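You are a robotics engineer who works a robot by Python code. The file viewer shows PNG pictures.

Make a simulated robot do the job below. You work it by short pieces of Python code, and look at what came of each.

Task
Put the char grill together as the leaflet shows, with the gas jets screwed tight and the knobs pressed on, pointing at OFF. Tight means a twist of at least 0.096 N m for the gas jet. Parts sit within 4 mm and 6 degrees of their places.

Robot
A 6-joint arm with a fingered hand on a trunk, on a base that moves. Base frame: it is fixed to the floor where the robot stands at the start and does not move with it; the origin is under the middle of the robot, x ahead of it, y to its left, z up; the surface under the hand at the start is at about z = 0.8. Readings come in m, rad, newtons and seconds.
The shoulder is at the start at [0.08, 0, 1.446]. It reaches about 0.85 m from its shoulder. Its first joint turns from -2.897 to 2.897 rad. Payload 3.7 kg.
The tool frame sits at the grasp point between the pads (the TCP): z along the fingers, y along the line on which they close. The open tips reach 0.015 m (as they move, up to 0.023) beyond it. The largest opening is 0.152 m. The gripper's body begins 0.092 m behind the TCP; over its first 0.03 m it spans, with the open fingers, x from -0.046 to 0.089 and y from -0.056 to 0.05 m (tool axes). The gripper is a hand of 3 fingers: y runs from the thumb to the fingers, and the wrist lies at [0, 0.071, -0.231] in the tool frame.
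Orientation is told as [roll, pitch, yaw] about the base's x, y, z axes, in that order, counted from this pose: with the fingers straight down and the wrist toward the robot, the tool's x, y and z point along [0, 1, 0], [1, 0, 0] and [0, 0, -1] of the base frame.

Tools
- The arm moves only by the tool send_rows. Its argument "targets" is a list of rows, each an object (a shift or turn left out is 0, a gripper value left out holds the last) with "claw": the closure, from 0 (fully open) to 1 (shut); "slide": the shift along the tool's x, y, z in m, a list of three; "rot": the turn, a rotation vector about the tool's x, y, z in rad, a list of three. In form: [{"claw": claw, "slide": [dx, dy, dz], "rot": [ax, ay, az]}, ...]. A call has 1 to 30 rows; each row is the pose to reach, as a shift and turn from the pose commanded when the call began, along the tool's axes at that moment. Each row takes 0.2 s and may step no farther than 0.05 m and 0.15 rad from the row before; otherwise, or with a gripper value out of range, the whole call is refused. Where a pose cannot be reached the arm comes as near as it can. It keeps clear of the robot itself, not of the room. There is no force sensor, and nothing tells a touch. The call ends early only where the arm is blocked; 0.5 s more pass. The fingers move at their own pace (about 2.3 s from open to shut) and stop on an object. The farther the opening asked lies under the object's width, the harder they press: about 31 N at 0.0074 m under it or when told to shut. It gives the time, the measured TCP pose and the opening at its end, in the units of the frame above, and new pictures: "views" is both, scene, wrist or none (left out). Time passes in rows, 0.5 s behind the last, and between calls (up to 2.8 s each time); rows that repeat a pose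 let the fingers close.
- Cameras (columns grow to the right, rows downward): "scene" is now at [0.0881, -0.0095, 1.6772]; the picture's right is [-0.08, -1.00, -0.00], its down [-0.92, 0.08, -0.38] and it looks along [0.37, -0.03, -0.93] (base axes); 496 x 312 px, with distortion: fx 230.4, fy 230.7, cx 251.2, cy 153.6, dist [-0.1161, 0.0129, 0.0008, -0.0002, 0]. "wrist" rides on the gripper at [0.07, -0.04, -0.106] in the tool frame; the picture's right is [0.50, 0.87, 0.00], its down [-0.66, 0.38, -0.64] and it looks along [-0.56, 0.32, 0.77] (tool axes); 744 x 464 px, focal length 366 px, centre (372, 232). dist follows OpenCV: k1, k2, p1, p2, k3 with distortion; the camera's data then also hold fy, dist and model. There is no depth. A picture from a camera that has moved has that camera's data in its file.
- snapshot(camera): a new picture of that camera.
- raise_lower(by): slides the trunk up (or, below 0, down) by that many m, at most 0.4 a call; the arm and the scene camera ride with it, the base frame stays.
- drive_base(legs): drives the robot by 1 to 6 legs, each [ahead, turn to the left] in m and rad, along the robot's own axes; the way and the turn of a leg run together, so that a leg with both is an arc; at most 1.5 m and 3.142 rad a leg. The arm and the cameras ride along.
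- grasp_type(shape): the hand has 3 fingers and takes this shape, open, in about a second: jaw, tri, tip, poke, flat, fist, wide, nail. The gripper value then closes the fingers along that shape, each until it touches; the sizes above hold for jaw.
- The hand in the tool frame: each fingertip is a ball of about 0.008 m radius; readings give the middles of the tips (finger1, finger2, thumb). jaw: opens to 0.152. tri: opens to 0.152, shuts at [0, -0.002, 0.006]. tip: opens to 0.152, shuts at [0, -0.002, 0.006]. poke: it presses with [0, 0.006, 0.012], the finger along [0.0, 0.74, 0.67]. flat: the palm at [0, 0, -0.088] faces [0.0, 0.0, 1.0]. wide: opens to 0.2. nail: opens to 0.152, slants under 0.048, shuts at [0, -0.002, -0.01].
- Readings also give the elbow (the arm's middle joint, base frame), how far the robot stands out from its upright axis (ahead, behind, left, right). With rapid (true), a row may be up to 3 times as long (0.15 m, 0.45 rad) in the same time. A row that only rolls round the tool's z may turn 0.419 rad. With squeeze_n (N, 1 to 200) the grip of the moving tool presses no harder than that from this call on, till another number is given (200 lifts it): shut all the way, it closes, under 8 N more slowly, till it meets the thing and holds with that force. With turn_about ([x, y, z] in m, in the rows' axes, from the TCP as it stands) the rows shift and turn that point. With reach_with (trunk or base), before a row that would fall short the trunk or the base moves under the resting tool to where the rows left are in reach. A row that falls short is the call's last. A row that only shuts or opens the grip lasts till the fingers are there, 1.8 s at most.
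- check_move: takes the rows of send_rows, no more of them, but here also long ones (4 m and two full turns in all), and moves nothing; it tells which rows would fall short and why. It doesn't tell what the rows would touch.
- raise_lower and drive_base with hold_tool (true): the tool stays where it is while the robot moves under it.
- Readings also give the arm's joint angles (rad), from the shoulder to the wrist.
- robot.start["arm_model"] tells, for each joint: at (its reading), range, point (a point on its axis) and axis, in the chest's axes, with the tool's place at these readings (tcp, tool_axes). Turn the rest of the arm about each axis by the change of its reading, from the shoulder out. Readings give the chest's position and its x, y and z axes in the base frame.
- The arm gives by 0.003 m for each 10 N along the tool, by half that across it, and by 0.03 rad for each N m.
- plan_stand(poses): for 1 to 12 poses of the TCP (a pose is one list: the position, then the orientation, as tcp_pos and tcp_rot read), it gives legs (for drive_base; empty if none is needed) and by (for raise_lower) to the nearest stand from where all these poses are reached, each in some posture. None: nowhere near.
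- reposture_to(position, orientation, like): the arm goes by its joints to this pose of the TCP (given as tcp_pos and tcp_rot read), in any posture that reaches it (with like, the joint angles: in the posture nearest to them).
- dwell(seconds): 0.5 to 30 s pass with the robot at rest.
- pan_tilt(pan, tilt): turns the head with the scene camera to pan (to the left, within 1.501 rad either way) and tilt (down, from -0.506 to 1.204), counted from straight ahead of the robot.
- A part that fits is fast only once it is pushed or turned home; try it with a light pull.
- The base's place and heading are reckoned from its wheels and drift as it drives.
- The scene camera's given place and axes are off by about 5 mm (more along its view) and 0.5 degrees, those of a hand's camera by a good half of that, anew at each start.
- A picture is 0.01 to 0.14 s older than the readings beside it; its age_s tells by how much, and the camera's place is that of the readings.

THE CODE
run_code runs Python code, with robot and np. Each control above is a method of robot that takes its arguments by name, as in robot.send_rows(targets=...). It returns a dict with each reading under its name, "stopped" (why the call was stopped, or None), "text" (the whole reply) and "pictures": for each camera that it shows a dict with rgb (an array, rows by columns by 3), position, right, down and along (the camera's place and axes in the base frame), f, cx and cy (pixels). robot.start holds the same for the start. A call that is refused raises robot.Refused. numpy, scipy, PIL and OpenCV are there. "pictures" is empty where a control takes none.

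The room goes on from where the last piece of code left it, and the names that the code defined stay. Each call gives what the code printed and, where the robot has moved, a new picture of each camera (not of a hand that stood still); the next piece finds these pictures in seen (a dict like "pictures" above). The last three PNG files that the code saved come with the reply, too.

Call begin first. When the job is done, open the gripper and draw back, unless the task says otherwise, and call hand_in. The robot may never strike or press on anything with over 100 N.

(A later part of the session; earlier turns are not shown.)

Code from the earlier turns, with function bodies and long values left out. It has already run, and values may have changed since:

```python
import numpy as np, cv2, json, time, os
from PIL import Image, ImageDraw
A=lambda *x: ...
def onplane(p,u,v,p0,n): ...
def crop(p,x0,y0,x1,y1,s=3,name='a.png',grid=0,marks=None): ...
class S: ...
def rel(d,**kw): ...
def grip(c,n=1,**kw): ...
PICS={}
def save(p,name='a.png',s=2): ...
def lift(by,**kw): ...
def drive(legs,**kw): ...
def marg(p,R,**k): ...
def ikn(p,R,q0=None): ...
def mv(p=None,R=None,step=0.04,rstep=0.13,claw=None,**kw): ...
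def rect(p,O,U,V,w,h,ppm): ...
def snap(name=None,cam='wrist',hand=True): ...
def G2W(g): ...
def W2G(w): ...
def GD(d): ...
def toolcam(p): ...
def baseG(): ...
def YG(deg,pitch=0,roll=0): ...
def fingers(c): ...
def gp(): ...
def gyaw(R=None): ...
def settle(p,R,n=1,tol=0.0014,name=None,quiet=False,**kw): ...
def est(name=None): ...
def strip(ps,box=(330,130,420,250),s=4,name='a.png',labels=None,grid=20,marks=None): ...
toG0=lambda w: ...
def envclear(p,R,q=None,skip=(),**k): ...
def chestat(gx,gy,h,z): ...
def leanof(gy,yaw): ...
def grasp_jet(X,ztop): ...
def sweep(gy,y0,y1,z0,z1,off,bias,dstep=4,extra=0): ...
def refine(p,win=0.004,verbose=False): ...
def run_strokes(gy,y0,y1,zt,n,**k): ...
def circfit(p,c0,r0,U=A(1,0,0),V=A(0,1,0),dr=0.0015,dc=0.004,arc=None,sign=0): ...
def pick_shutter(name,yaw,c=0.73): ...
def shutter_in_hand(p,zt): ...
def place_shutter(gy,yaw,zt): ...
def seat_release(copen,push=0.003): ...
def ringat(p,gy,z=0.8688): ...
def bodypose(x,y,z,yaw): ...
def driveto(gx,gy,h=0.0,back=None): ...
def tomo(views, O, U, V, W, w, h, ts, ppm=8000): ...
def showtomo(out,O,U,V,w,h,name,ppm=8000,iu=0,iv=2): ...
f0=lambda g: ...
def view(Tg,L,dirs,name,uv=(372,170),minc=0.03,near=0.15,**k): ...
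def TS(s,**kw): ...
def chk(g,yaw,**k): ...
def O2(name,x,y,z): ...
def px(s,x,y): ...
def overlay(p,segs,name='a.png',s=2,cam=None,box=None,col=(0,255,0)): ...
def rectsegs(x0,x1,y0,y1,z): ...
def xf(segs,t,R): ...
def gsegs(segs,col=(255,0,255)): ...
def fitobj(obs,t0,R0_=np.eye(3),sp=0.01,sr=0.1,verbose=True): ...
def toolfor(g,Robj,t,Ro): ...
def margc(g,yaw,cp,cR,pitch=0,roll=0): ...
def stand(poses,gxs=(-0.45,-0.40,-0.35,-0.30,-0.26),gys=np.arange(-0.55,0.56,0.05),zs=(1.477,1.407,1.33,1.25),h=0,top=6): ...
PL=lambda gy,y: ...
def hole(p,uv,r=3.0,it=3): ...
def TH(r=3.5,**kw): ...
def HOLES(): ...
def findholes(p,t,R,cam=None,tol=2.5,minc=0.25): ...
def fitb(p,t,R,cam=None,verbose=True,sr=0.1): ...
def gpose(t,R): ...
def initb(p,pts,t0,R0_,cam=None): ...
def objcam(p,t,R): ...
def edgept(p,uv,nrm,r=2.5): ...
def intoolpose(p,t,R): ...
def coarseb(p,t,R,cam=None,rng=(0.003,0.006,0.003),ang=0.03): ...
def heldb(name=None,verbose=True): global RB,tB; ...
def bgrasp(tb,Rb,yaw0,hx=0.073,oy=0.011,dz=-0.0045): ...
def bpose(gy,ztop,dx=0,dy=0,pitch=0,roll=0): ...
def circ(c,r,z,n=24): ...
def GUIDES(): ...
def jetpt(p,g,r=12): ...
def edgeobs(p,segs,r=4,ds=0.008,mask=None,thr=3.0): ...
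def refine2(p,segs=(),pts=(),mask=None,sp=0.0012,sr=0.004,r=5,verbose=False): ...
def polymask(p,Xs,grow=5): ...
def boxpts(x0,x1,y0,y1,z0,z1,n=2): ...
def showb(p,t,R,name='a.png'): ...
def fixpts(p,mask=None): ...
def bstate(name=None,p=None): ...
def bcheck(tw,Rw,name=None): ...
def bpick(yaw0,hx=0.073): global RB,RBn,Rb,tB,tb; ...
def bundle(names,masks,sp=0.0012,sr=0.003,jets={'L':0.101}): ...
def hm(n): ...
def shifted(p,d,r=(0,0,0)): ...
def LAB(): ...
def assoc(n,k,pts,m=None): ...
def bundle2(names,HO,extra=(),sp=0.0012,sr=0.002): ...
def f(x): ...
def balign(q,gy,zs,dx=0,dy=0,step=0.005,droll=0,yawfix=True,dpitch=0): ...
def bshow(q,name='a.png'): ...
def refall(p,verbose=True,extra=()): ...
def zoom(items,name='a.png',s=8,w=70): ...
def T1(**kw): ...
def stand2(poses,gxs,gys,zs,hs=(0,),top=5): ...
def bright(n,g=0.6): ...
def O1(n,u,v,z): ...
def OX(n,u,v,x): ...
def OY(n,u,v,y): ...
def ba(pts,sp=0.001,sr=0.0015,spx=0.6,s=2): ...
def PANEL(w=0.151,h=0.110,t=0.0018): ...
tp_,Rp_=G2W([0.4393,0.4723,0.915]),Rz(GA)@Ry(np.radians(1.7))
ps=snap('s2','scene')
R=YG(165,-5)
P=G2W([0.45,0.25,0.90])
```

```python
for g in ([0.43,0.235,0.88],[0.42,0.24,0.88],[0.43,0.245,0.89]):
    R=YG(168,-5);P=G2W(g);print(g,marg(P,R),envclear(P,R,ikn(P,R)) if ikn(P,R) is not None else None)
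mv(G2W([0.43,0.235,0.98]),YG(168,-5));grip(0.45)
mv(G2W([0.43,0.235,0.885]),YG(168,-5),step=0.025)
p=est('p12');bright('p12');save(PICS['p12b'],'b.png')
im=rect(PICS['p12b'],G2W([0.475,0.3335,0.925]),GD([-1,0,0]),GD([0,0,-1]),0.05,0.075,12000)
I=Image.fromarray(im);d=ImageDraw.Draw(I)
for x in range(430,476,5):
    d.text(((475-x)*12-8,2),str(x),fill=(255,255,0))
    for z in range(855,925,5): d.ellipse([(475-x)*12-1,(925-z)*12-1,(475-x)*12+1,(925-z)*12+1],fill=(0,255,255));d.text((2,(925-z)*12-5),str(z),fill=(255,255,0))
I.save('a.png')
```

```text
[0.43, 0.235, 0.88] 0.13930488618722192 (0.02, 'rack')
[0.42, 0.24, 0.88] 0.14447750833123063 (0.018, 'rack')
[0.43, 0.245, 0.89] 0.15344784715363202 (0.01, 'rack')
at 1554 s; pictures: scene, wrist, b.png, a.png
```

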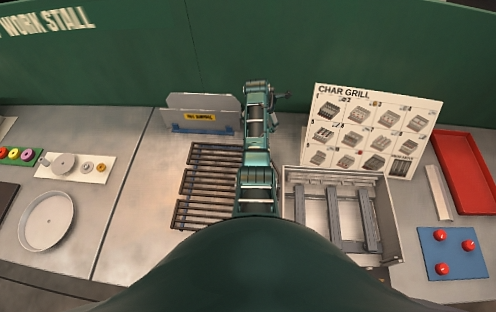

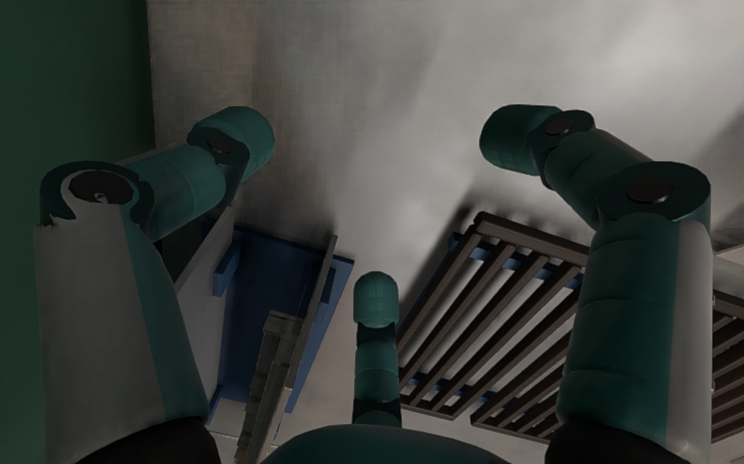

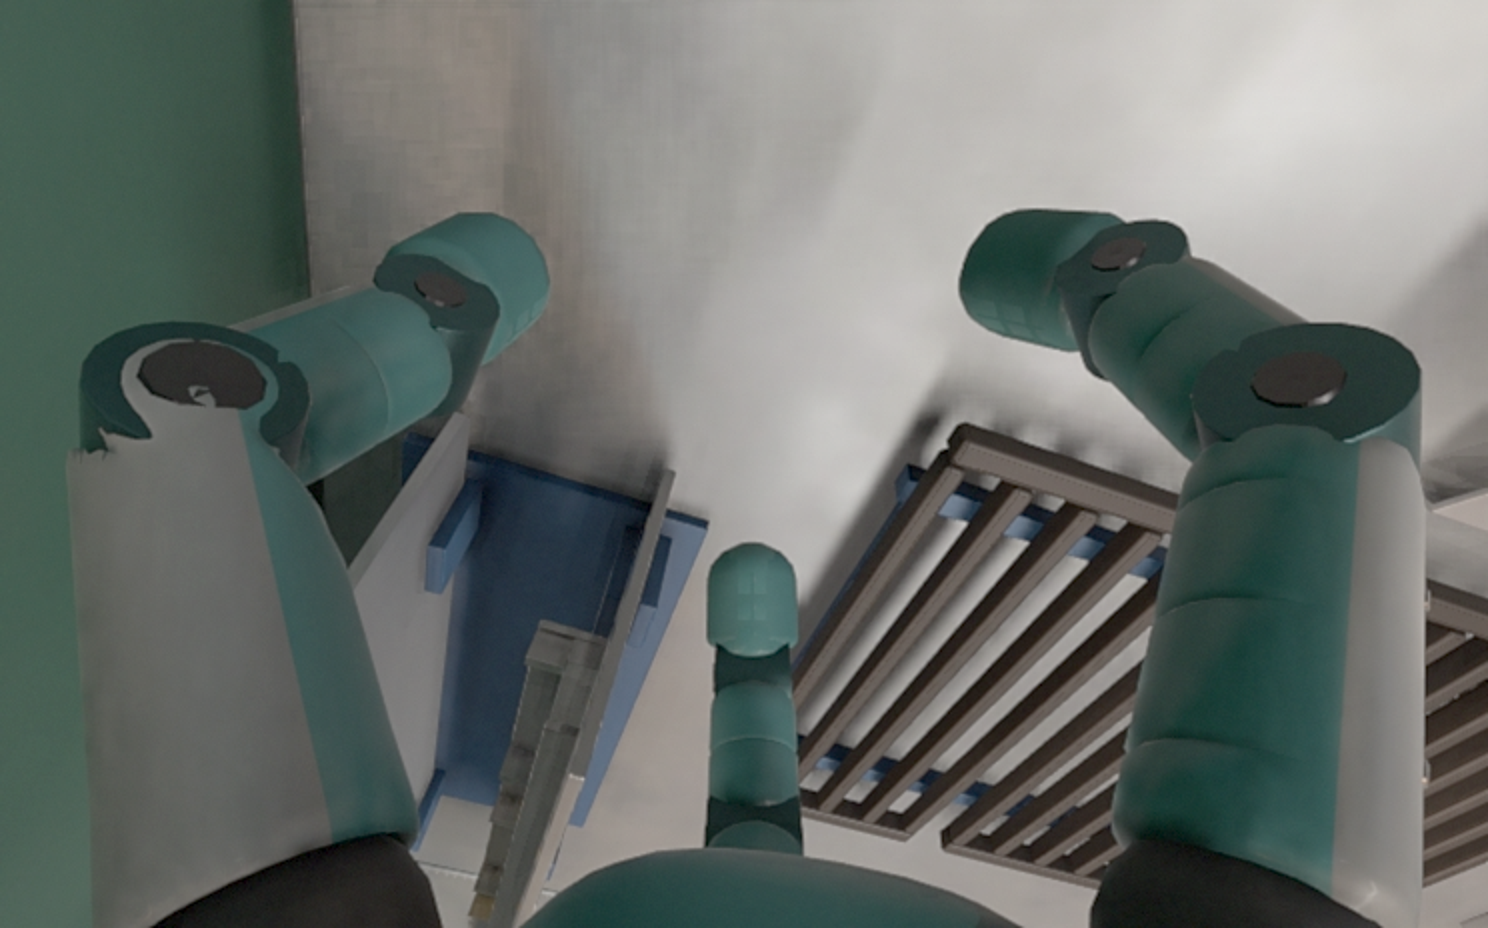

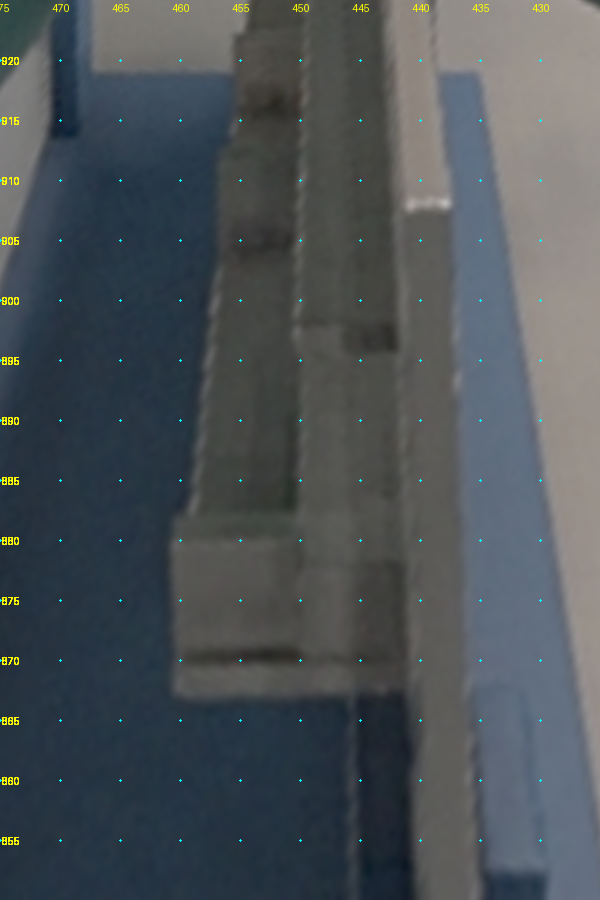

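```python
for c in (1.0,0.9,0.8,0.7):
    F=fingers(c);i=np.argmin([F[18*k:18*k+18,1].mean() for k in range(3)]);print(c,(F[18*i:18*i+18][:,1:]*1000).round(0).tolist())
import matplotlib
```

```text
1.0 [[-36.0, -97.0], [-37.0, -86.0], [-38.0, -75.0], [-39.0, -63.0], [-40.0, -52.0], [-41.0, -41.0], [-41.0, -41.0], [-37.0, -35.0], [-34.0, -29.0], [-30.0, -23.0], [-27.0, -17.0], [-23.0, -11.0], [-23.0, -11.0], [-20.0, -8.0], [-17.0, -5.0], [-13.0, -1.0], [-10.0, 2.0], [-7.0, 5.0]]
0.9 [[-36.0, -97.0], [-38.0, -86.0], [-40.0, -75.0], [-42.0, -64.0], [-44.0, -53.0], [-46.0, -42.0], [-46.0, -42.0], [-42.0, -36.0], [-39.0, -30.0], [-36.0, -24.0], [-33.0, -18.0], [-30.0, -12.0], [-30.0, -12.0], [-27.0, -8.0], [-24.0, -5.0], [-20.0, -2.0], [-17.0, 2.0], [-14.0, 5.0]]
0.8 [[-36.0, -97.0], [-39.0, -86.0], [-42.0, -75.0], [-45.0, -64.0], [-48.0, -53.0], [-51.0, -42.0], [-51.0, -42.0], [-48.0, -36.0], [-46.0, -30.0], [-43.0, -24.0], [-40.0, -18.0], [-38.0, -12.0], [-38.0, -12.0], [-34.0, -8.0], [-31.0, -5.0], [-28.0, -1.0], [-25.0, 2.0], [-22.0, 6.0]]
0.7 [[-36.0, -97.0], [-40.0, -86.0], [-44.0, -76.0], [-47.0, -65.0], [-51.0, -54.0], [-55.0, -44.0], [-55.0, -44.0], [-53.0, -37.0], [-51.0, -31.0], [-48.0, -25.0], [-46.0, -19.0], [-44.0, -13.0], [-44.0, -13.0], [-41.0, -9.0], [-38.0, -5.0], [-35.0, -2.0], [-33.0, 2.0], [-30.0, 6.0]]
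Traceback (most recent call last):
  File "code196", line 3, in <module>
    import matplotlib
ModuleNotFoundError: No module named 'matplotlib'
at 1554 s; pictures: none, as the robot has not moved
```

```python
mv(G2W([0.425,0.24,0.985]),YG(168,-5),step=0.03);grip(0.7)
R=YG(180,-1);P=G2W([0.4385,0.4723,0.8865])-R@A(0,-0.0061,0.006);print(W2G(P),marg(P,R),marg(P+A(0,0,0.08),R))
mv(P+A(0,0,0.08),R,step=0.03)
p=settle(P+A(0,0,0.04),R)
p=settle(P,R,step=0.008,name='p13');bright('p13');overlay(PICS['p13b'],xf(PANEL(),tp_,Rp_),'a.png');print(gp())
```

```text
[0.4323 0.4723 0.8924] 0.42903879980829585 0.31484750875906276
settle 1 err mm [-0.1 -0.8  0.5] rot [0.007 0.003 0.007]
settle 1 err mm [-0.3  0.9 -0.1] rot [0.007 0.003 0.007]
[431.7 472.8 892.3]
at 1562 s; pictures: scene, wrist, a.png
```

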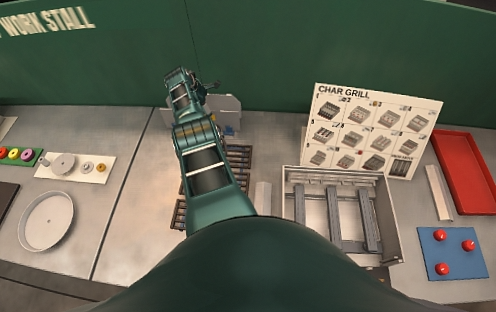

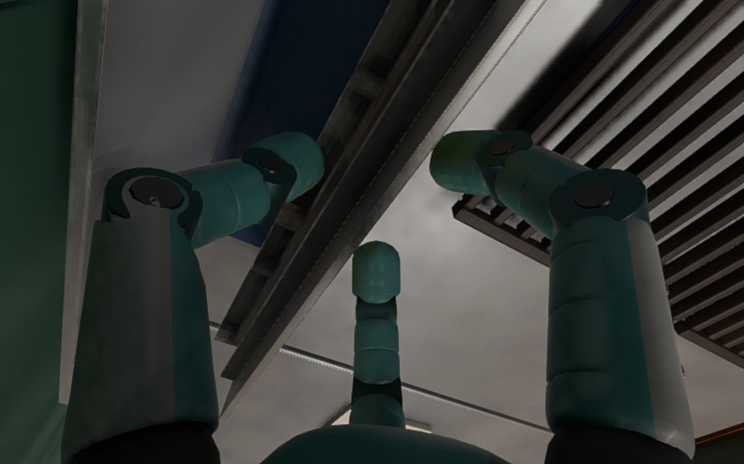

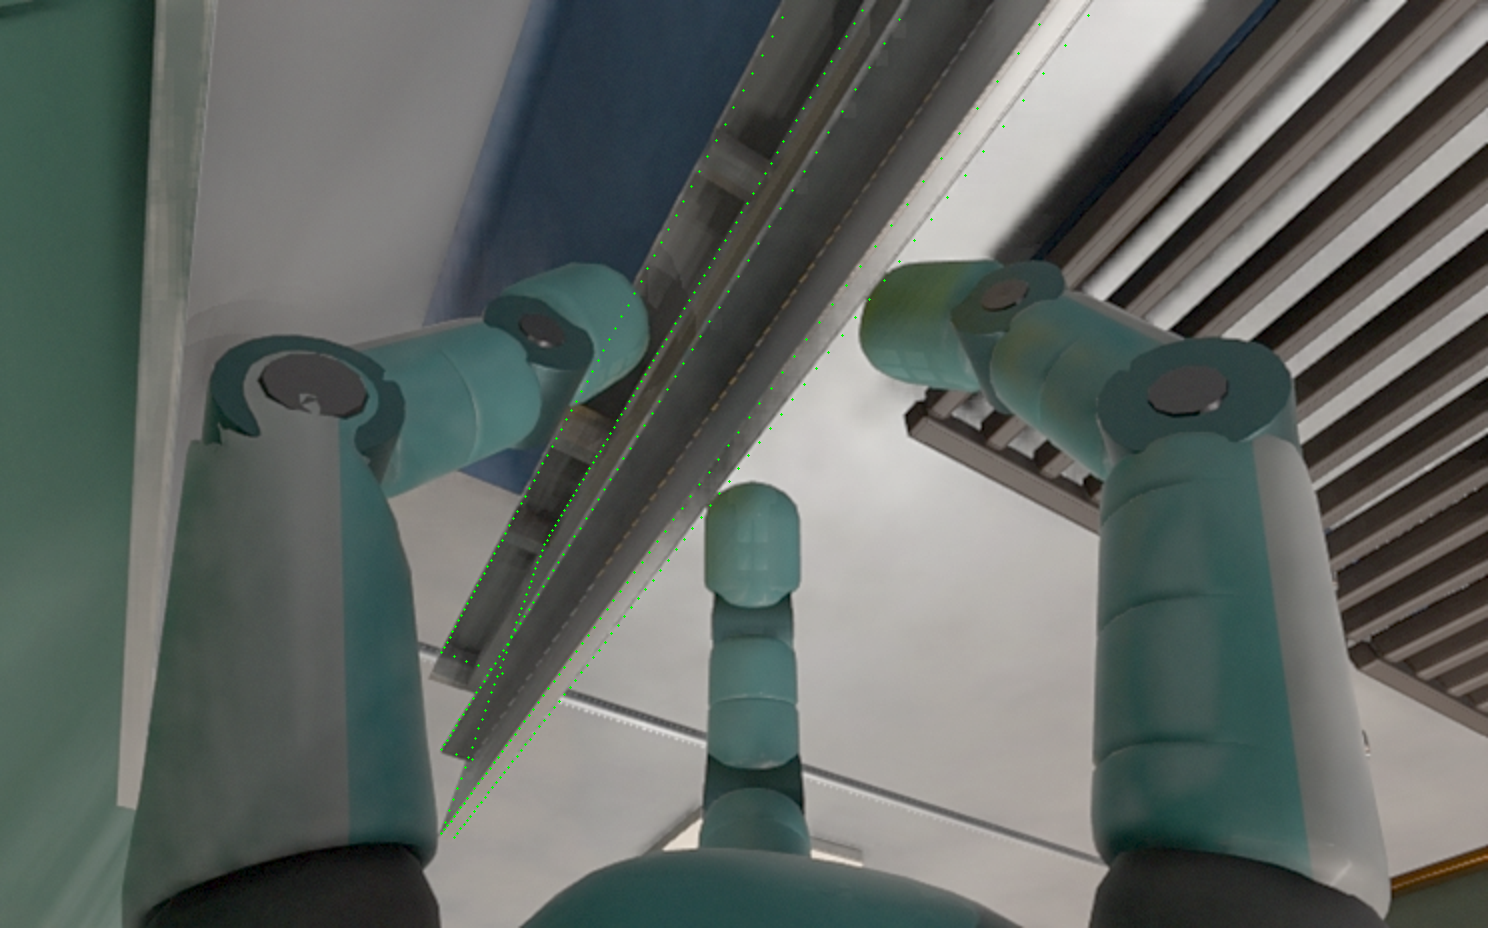

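```python
grip(1.0,3,squeeze_n=200);robot.dwell(seconds=1.5);grip(1.0,1);print(S.w,S.tips*1000)
p=est('p14');bright('p14')
rel([-0.002,0,0.010],step=0.003);p=est('p15');bright('p15');print(S.w,S.tips*1000,gp())
robot.dwell(seconds=2);p=est('p16');bright('p16');print(S.w,S.tips*1000)
strip([PICS['p14b'],PICS['p15b'],PICS['p16b']],box=(220,0,530,420),s=2,name='a.png',grid=50)
```

```text
0.0099 [[  6.2   2.3   4.8]
 [ -6.1   3.5   3. ]
 [  0.1 -13.    6.1]]
0.0097 [[  4.8   3.2   5.1]
 [ -6.5   3.    3.3]
 [  0.1 -13.    6.1]] [431.3 473.4 900. ]
0.0097 [[  4.8   3.2   5.1]
 [ -6.5   3.    3.3]
 [  0.1 -13.    6.1]]
at 1570 s; pictures: scene, wrist, a.png
```

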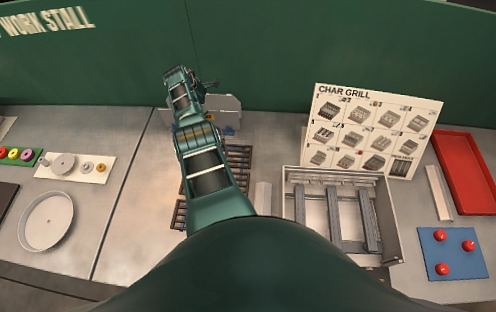

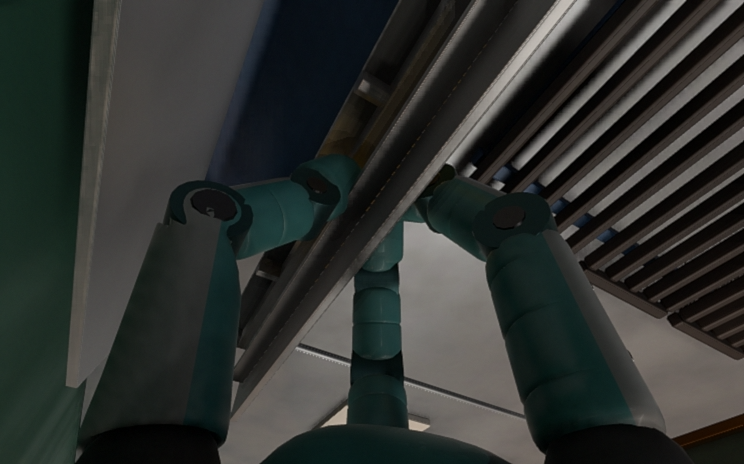

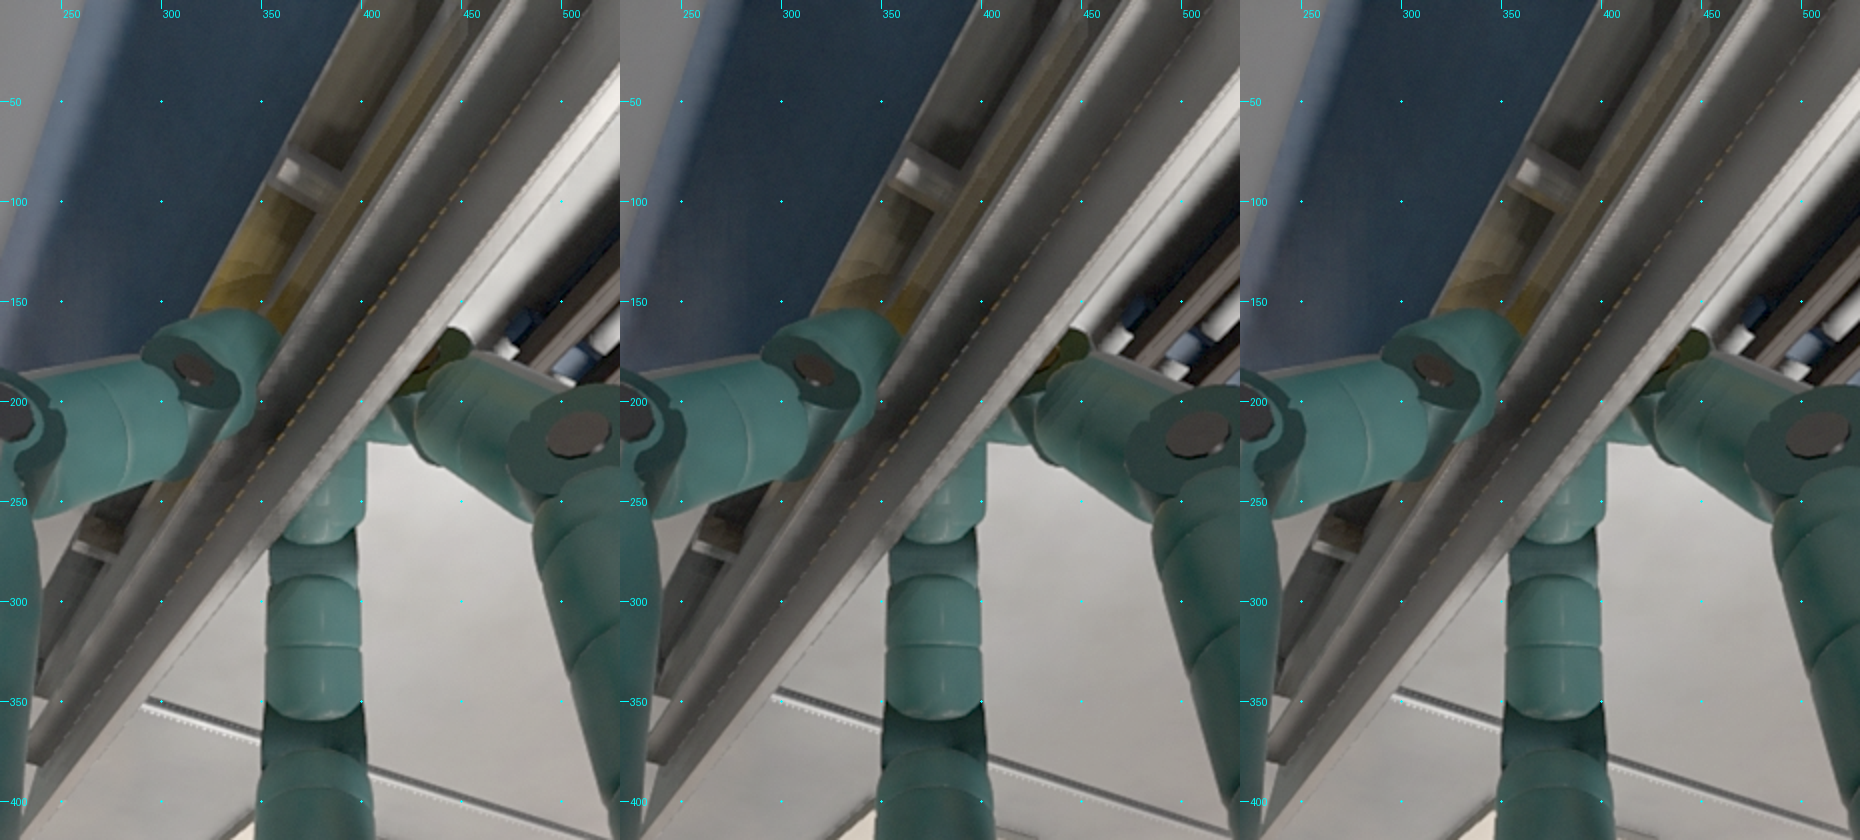

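```python
rel([0,0,0.02],step=0.004);p=est('p17');bright('p17');print(S.w,S.tips[2]*1000,gp(),S.pc[2])
rel([0,0,0.02],step=0.004);p=est('p18');bright('p18');print(S.w,S.tips[2]*1000,gp(),S.pc[2])
rel([0,0,0.015],step=0.004);p=est('p19');bright('p19');print(S.w,S.tips*1000,gp(),S.pc[2])
strip([PICS['p17b'],PICS['p18b'],PICS['p19b']],box=(220,0,530,420),s=2,name='a.png',grid=50)
ps=snap('s2','scene');crop(ps,140,40,280,150,8,'b.png')
```

```text
0.0099 [  0.1 -13.    6.1] [431.  473.  922.9] 0.9223926264916708
0.0099 [  0.1 -13.    6.1] [432.2 473.3 942.2] 0.9423926264916708
0.0104 [[  4.8   3.2   5.1]
 [ -6.7   4.1   2.9]
 [  0.3 -13.9   5.3]] [430.9 473.3 956.8] 0.9573926264916708
at 1575 s; pictures: scene, wrist, a.png, b.png
```

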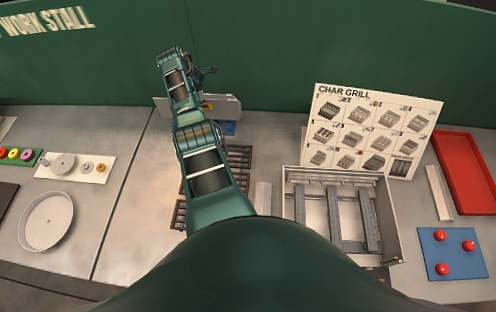

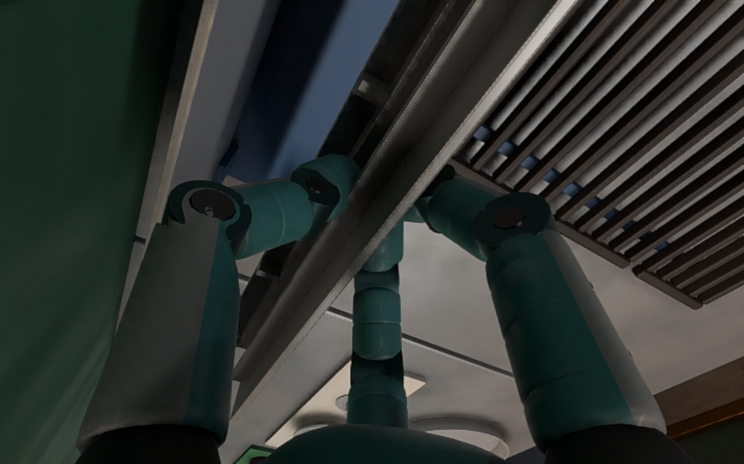

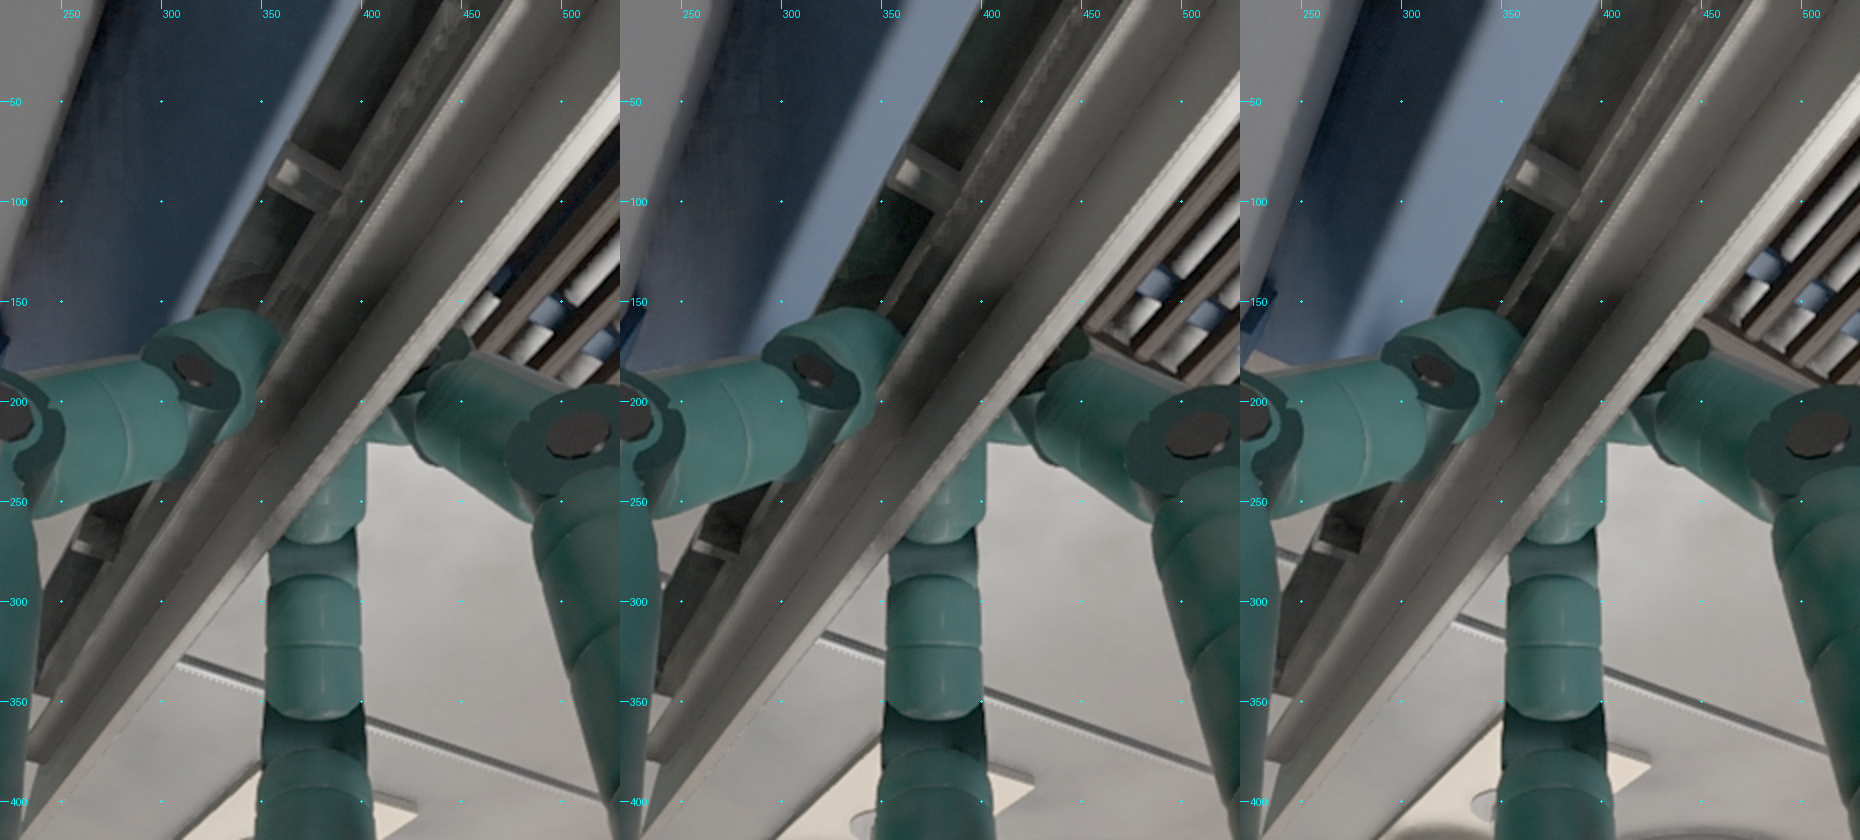

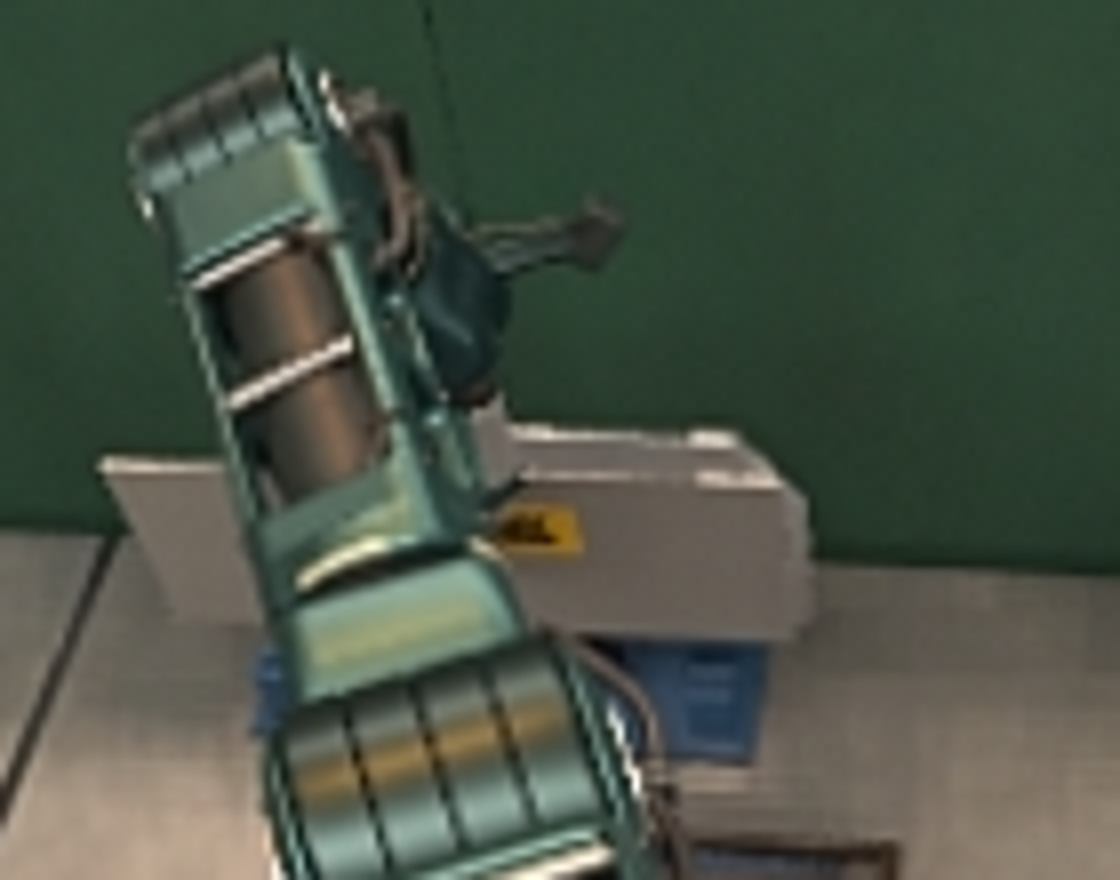

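```python
strip([PICS['p13b'],PICS['p19b']],box=(330,0,570,200),s=4,name='a.png',grid=20) if False else None
def two(ns,box,s,name,grid=20):
    Image.fromarray(np.hstack([np.array(crop(PICS[n],*box,s,None,grid)) for n in ns])).save(name)
two(['p13b','p19b'],(340,0,585,170),4,'a.png');two(['p13b','p19b'],(205,225,365,430),6,'b.png')
```

```text
at 1575 s; pictures: a.png, b.png
```

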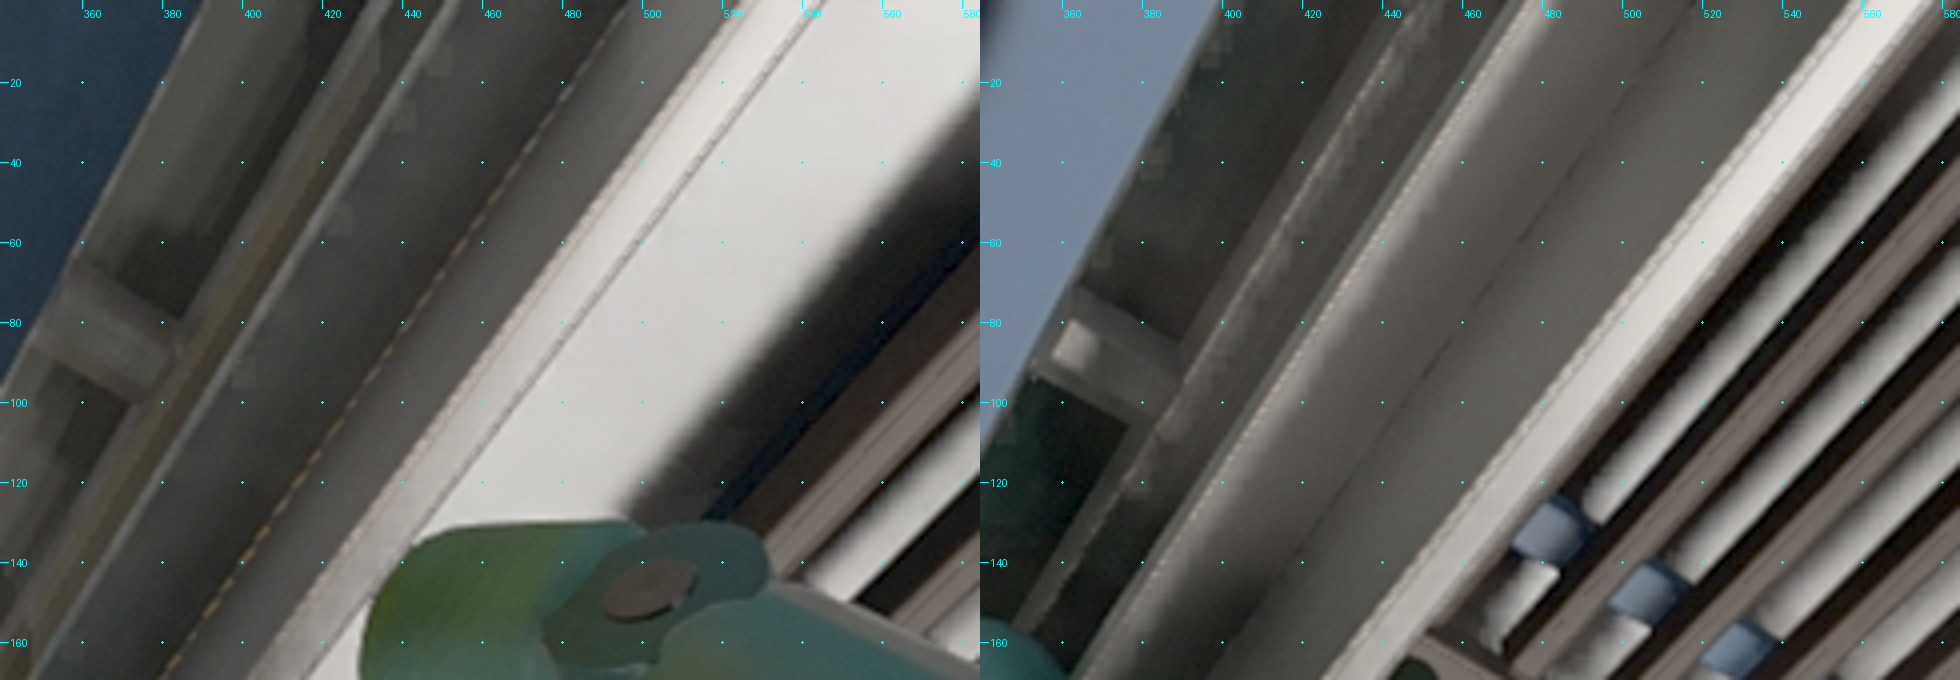

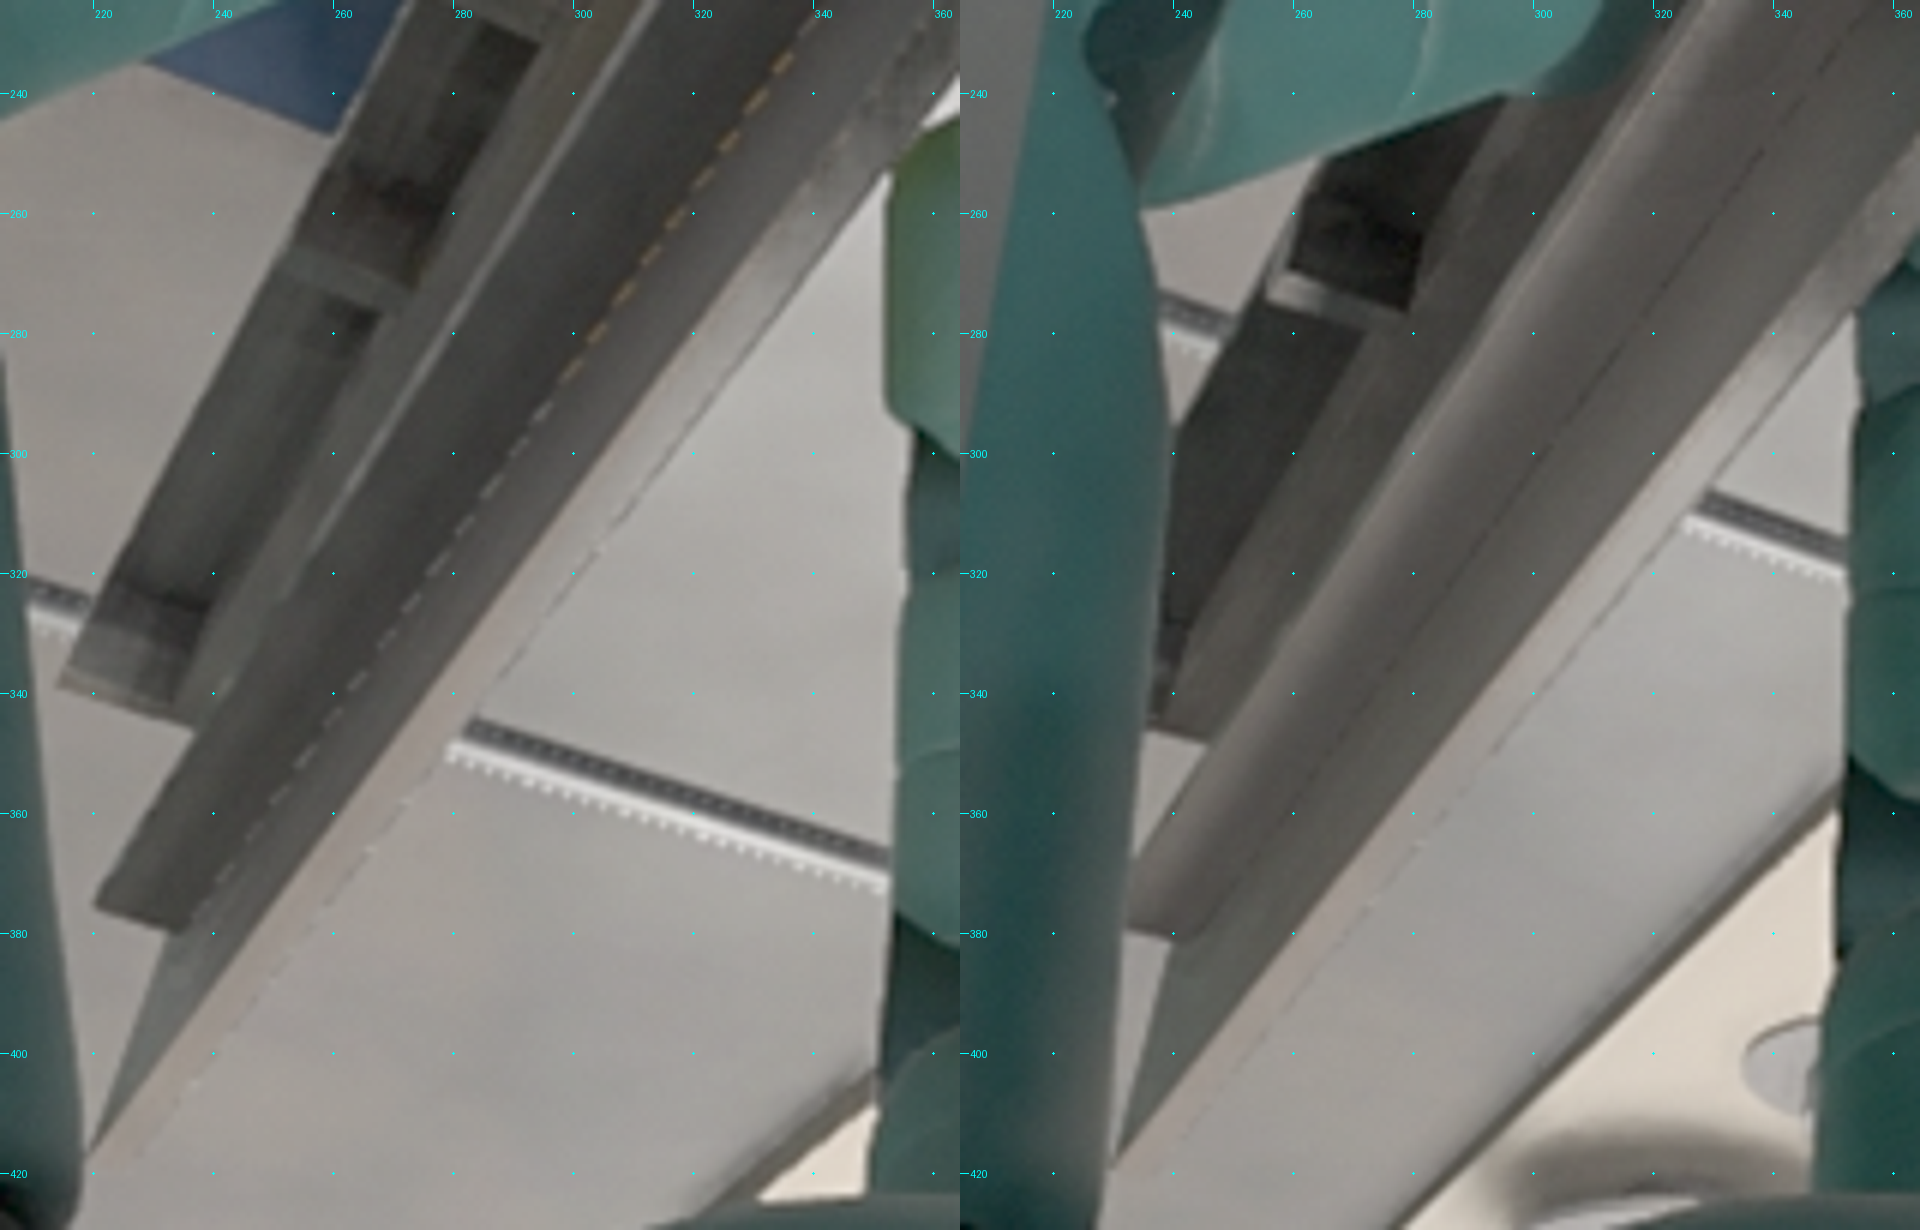

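```python
F13=dict(TF=[(545,0),(520,34),(480,85),(444,134),(415,170),(352,253),(320,295),(283,342),(252,382)],TB=[(521,0),(480,57),(440,112),(400,170),(320,280),(280,337),(240,389)],
RL=[(495,0),(460,51),(420,108),(380,167),(337,234),(298,288),(260,346),(236,378)],GL=[(451,2),(420,49),(380,110),(345,163),(312,227),(280,278),(256,318)],RO=[(389,0),(360,56),(340,97),(272,225),(260,247),(240,285),(219,326)],
G1=[(349,89),(372,101)],G2=[(251,271),(268,277)],LE=[(220,375),(234,380)],C=[(218.5,418.5)])
F19=dict(TF=[(576,0),(520,71),(480,122),(443,168),(353,276),(326,310),(281,365)],TB=[(556,0),(520,47),(480,99),(425,170),(360,251),(326,293),(280,352)],
RL=[(515,4),(474,60),(420,136),(396,168),(355,227),(320,273),(280,330),(243,380)],GL=[(477,0),(440,56),(400,116),(365,169),(328,225),(280,299),(260,329)],RO=[(398,0),(363,69),(340,112),(264,252),(252,279),(241,298)],
G1=[(353,94),(376,106)],G2=[(256,275),(272,280)],LE=[(232,379),(240,381.3)],C=[(229.5,419.5)])
ly=lambda x,z:([x,-.15,z],[x,.15,z]);lx=lambda y,z:([0,y,z],[0.02,y,z])
PM=dict(TF=ly(-0.0018,0),TB=ly(0.0018,0),C=[0.0018,0.151,0],RL=ly(0.0018,-0.017))
p=PICS['p13']
t13,R13=fitobj([(p,PM[k],A(u)) for k in ('TF','TB','C','RL') for u in F13[k]],tp_,Rp_,sp=0.001,sr=0.003);print(gpose(t13,R13))
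oc=objcam(p,t13,R13)
for k,z in dict(GL=-0.017,RO=-0.048,G1=-0.035,G2=-0.035,LE=-0.017).items():
    X=np.array([onplane(oc,*u,[0,0,z],[0,0,1]) for u in F13[k]]);print(k,(X[:,:2]*1000).round(1).T)
    PM[k]=ly(X[:,0].mean(),z) if k in('GL','RO') else lx(X[:,1].mean(),z)
c=toolcam(PICS['p19']);t0_,R0_=intoolpose(p,t13,R13);print(t0_*1000)
tP,RP=fitobj([(c,PM[k],A(u)) for k in F19 for u in F19[k]],t0_,R0_,sp=0.01,sr=0.2)
p=PICS['p19'];print('world',gpose(p['tp']+p['tR']@tP,p['tR']@RP))
```

```text
t mm [738.6 431.8 916.2] rot deg [-0.01 -0.07  0.2 ] res px [-0.5 -1.1 -0.3 -1.2  0.1  0.1  0.1  1.1  1.5  1.   0.8  0.9 -0.7 -0.6 -1.7  0.   0.1  0.   0.2  0.2  1.   0.7 -1.6  0.  -1.3  0.3]
(array([440.5, 472.3, 916.2]), array([-0.02,  1.63,  0.2 ]))
GL [[ 10.5  10.9  11.5  12.2  10.4  10.5  10.2]
 [-65.5 -53.3 -34.4 -14.1  15.3  47.1  78.5]]
RO [[ 21.6  21.5  21.   21.3  21.5  21.6  21.4]
 [-55.  -36.3 -20.4  49.9  66.5  99.6 143.7]]
G1 [[ 20.5  12.2]
 [-29.  -29.5]]
G2 [[20.8 12.4]
 [70.5 70. ]]
LE [[ 10.5   2.3]
 [139.2 140. ]]
[  0.7549  -8.8836 -23.7637]
t mm [ -0.3  -2.3 -21.7] rot deg [ 4.32 -0.37  0.2 ] res px [ 0.7 -0.2 -1.2 -1.4  0.4  0.   0.3  0.5  0.2 -0.2 -0.5  0.9  1.9  1.8  0.3  0.8  0.2  0.9 -0.3  1.1  0.2  0.9 -1.2 -1.2 -0.8 -0.6 -0.4 -0.9 -0.6  2.2  0.4
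  0.1 -0.1 -2.3 -1.7 -0.1  0.7 -0.7 -0.4 -0.2 -0.6 -0.   0.4]
world (array([432.9, 473.2, 978.5]), array([ 0.29, -2.51, -0.22]))
at 1575 s; pictures: none, as the robot has not moved
```

```python
lift(0.10);print(gp(),S.cp)
mv(G2W([0.34,0.46,1.058]),YG(180,0),step=0.015)
lift(0.06,hold_tool=True);print(gp(),S.cp)
mv(G2W([0.2,0.45,1.058]),YG(180,0),step=0.015)
print(S.w,S.tips[2]*1000)
r=drive([[-0.215,0]]);print(r.get('stopped'),baseG(),gp(),gyaw())
p=est('p20');bright('p20');print(S.w,S.tips*1000)
def pshow(n,name='a.png',extra=()):
    p=PICS[n];bright(n);overlay(PICS[n+'b'],xf(xf([v for v in PM.values() if np.ndim(v)==2],tP,RP),p['tp'],p['tR'])+list(extra),name)
pshow('p20')
```

```text
[ 429.9  472.9 1055.7] [0.1267 0.0422 1.4041]
[ 341.5  459.7 1060.2] [0.1259 0.0435 1.463 ]
0.0102 [  0.5 -16.1   6.6]
base [-0.0831 -0.0203  0.291 ] None
None [-0.4567  0.1992  0.0835] [ -18.3  431.3 1059.4] -179.5357611941559
0.0102 [[  4.8   3.2   5.1]
 [ -5.6   3.5   1.9]
 [  0.5 -16.1   6.6]]
at 1585 s; pictures: scene, wrist, a.png
```

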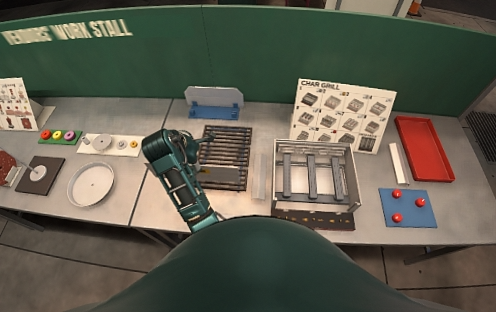

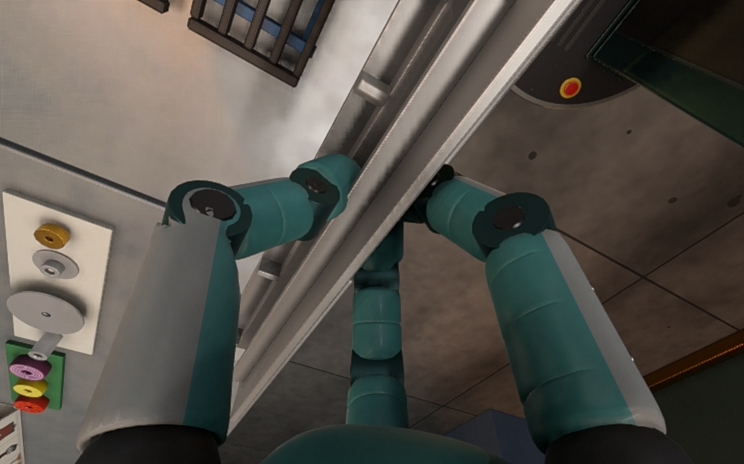

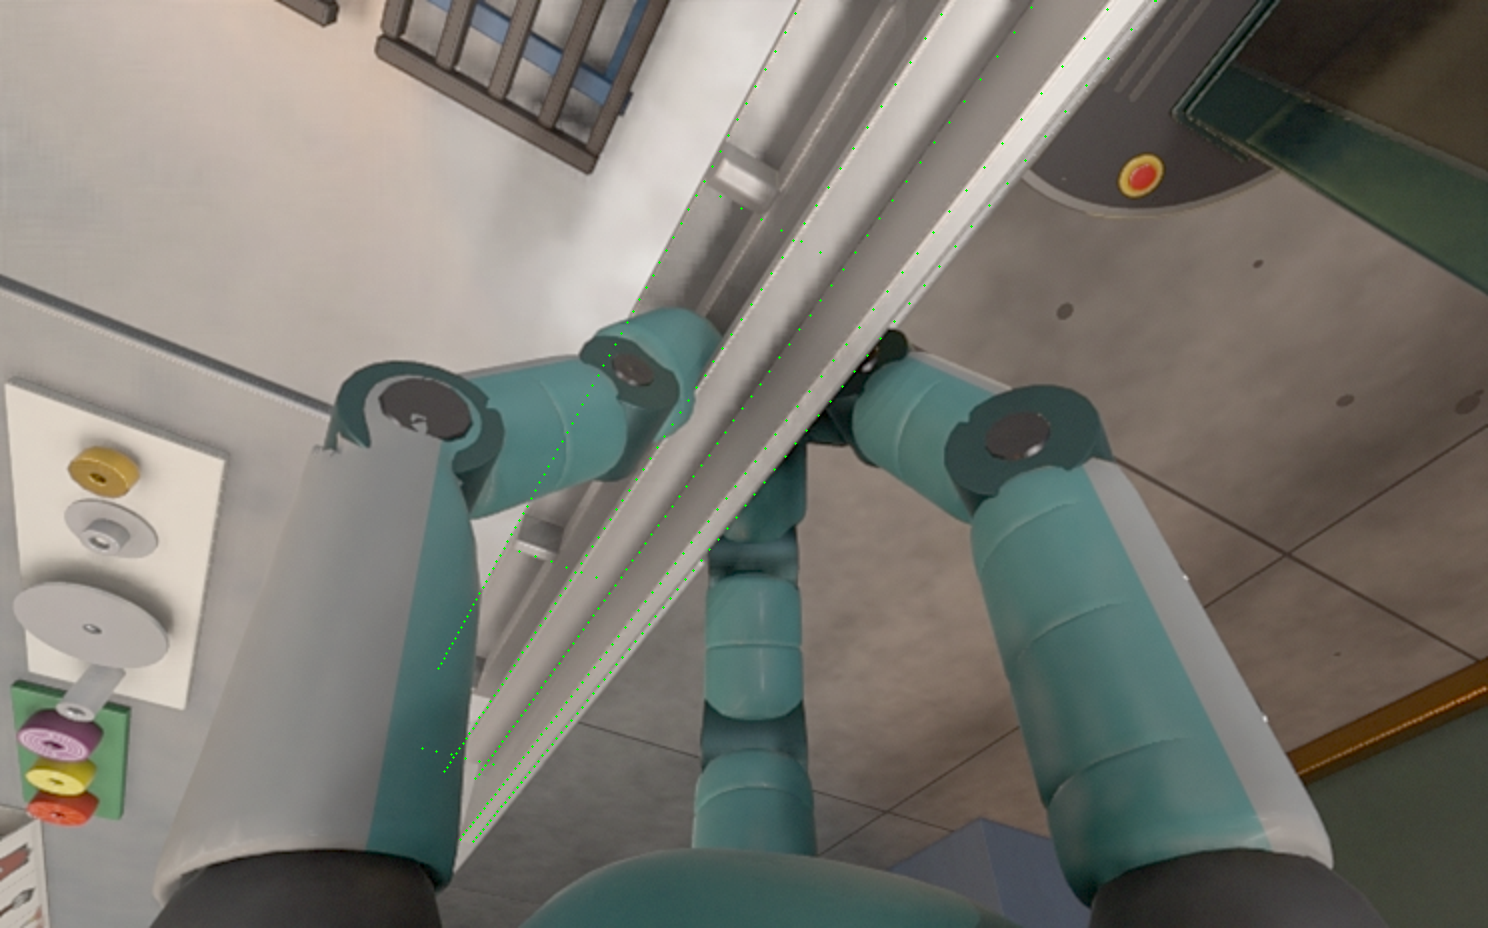

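```python
two(['p19','p20'],(205,300,320,460),8,'a.png',grid=10)
```

```text
at 1585 s; pictures: a.png
```

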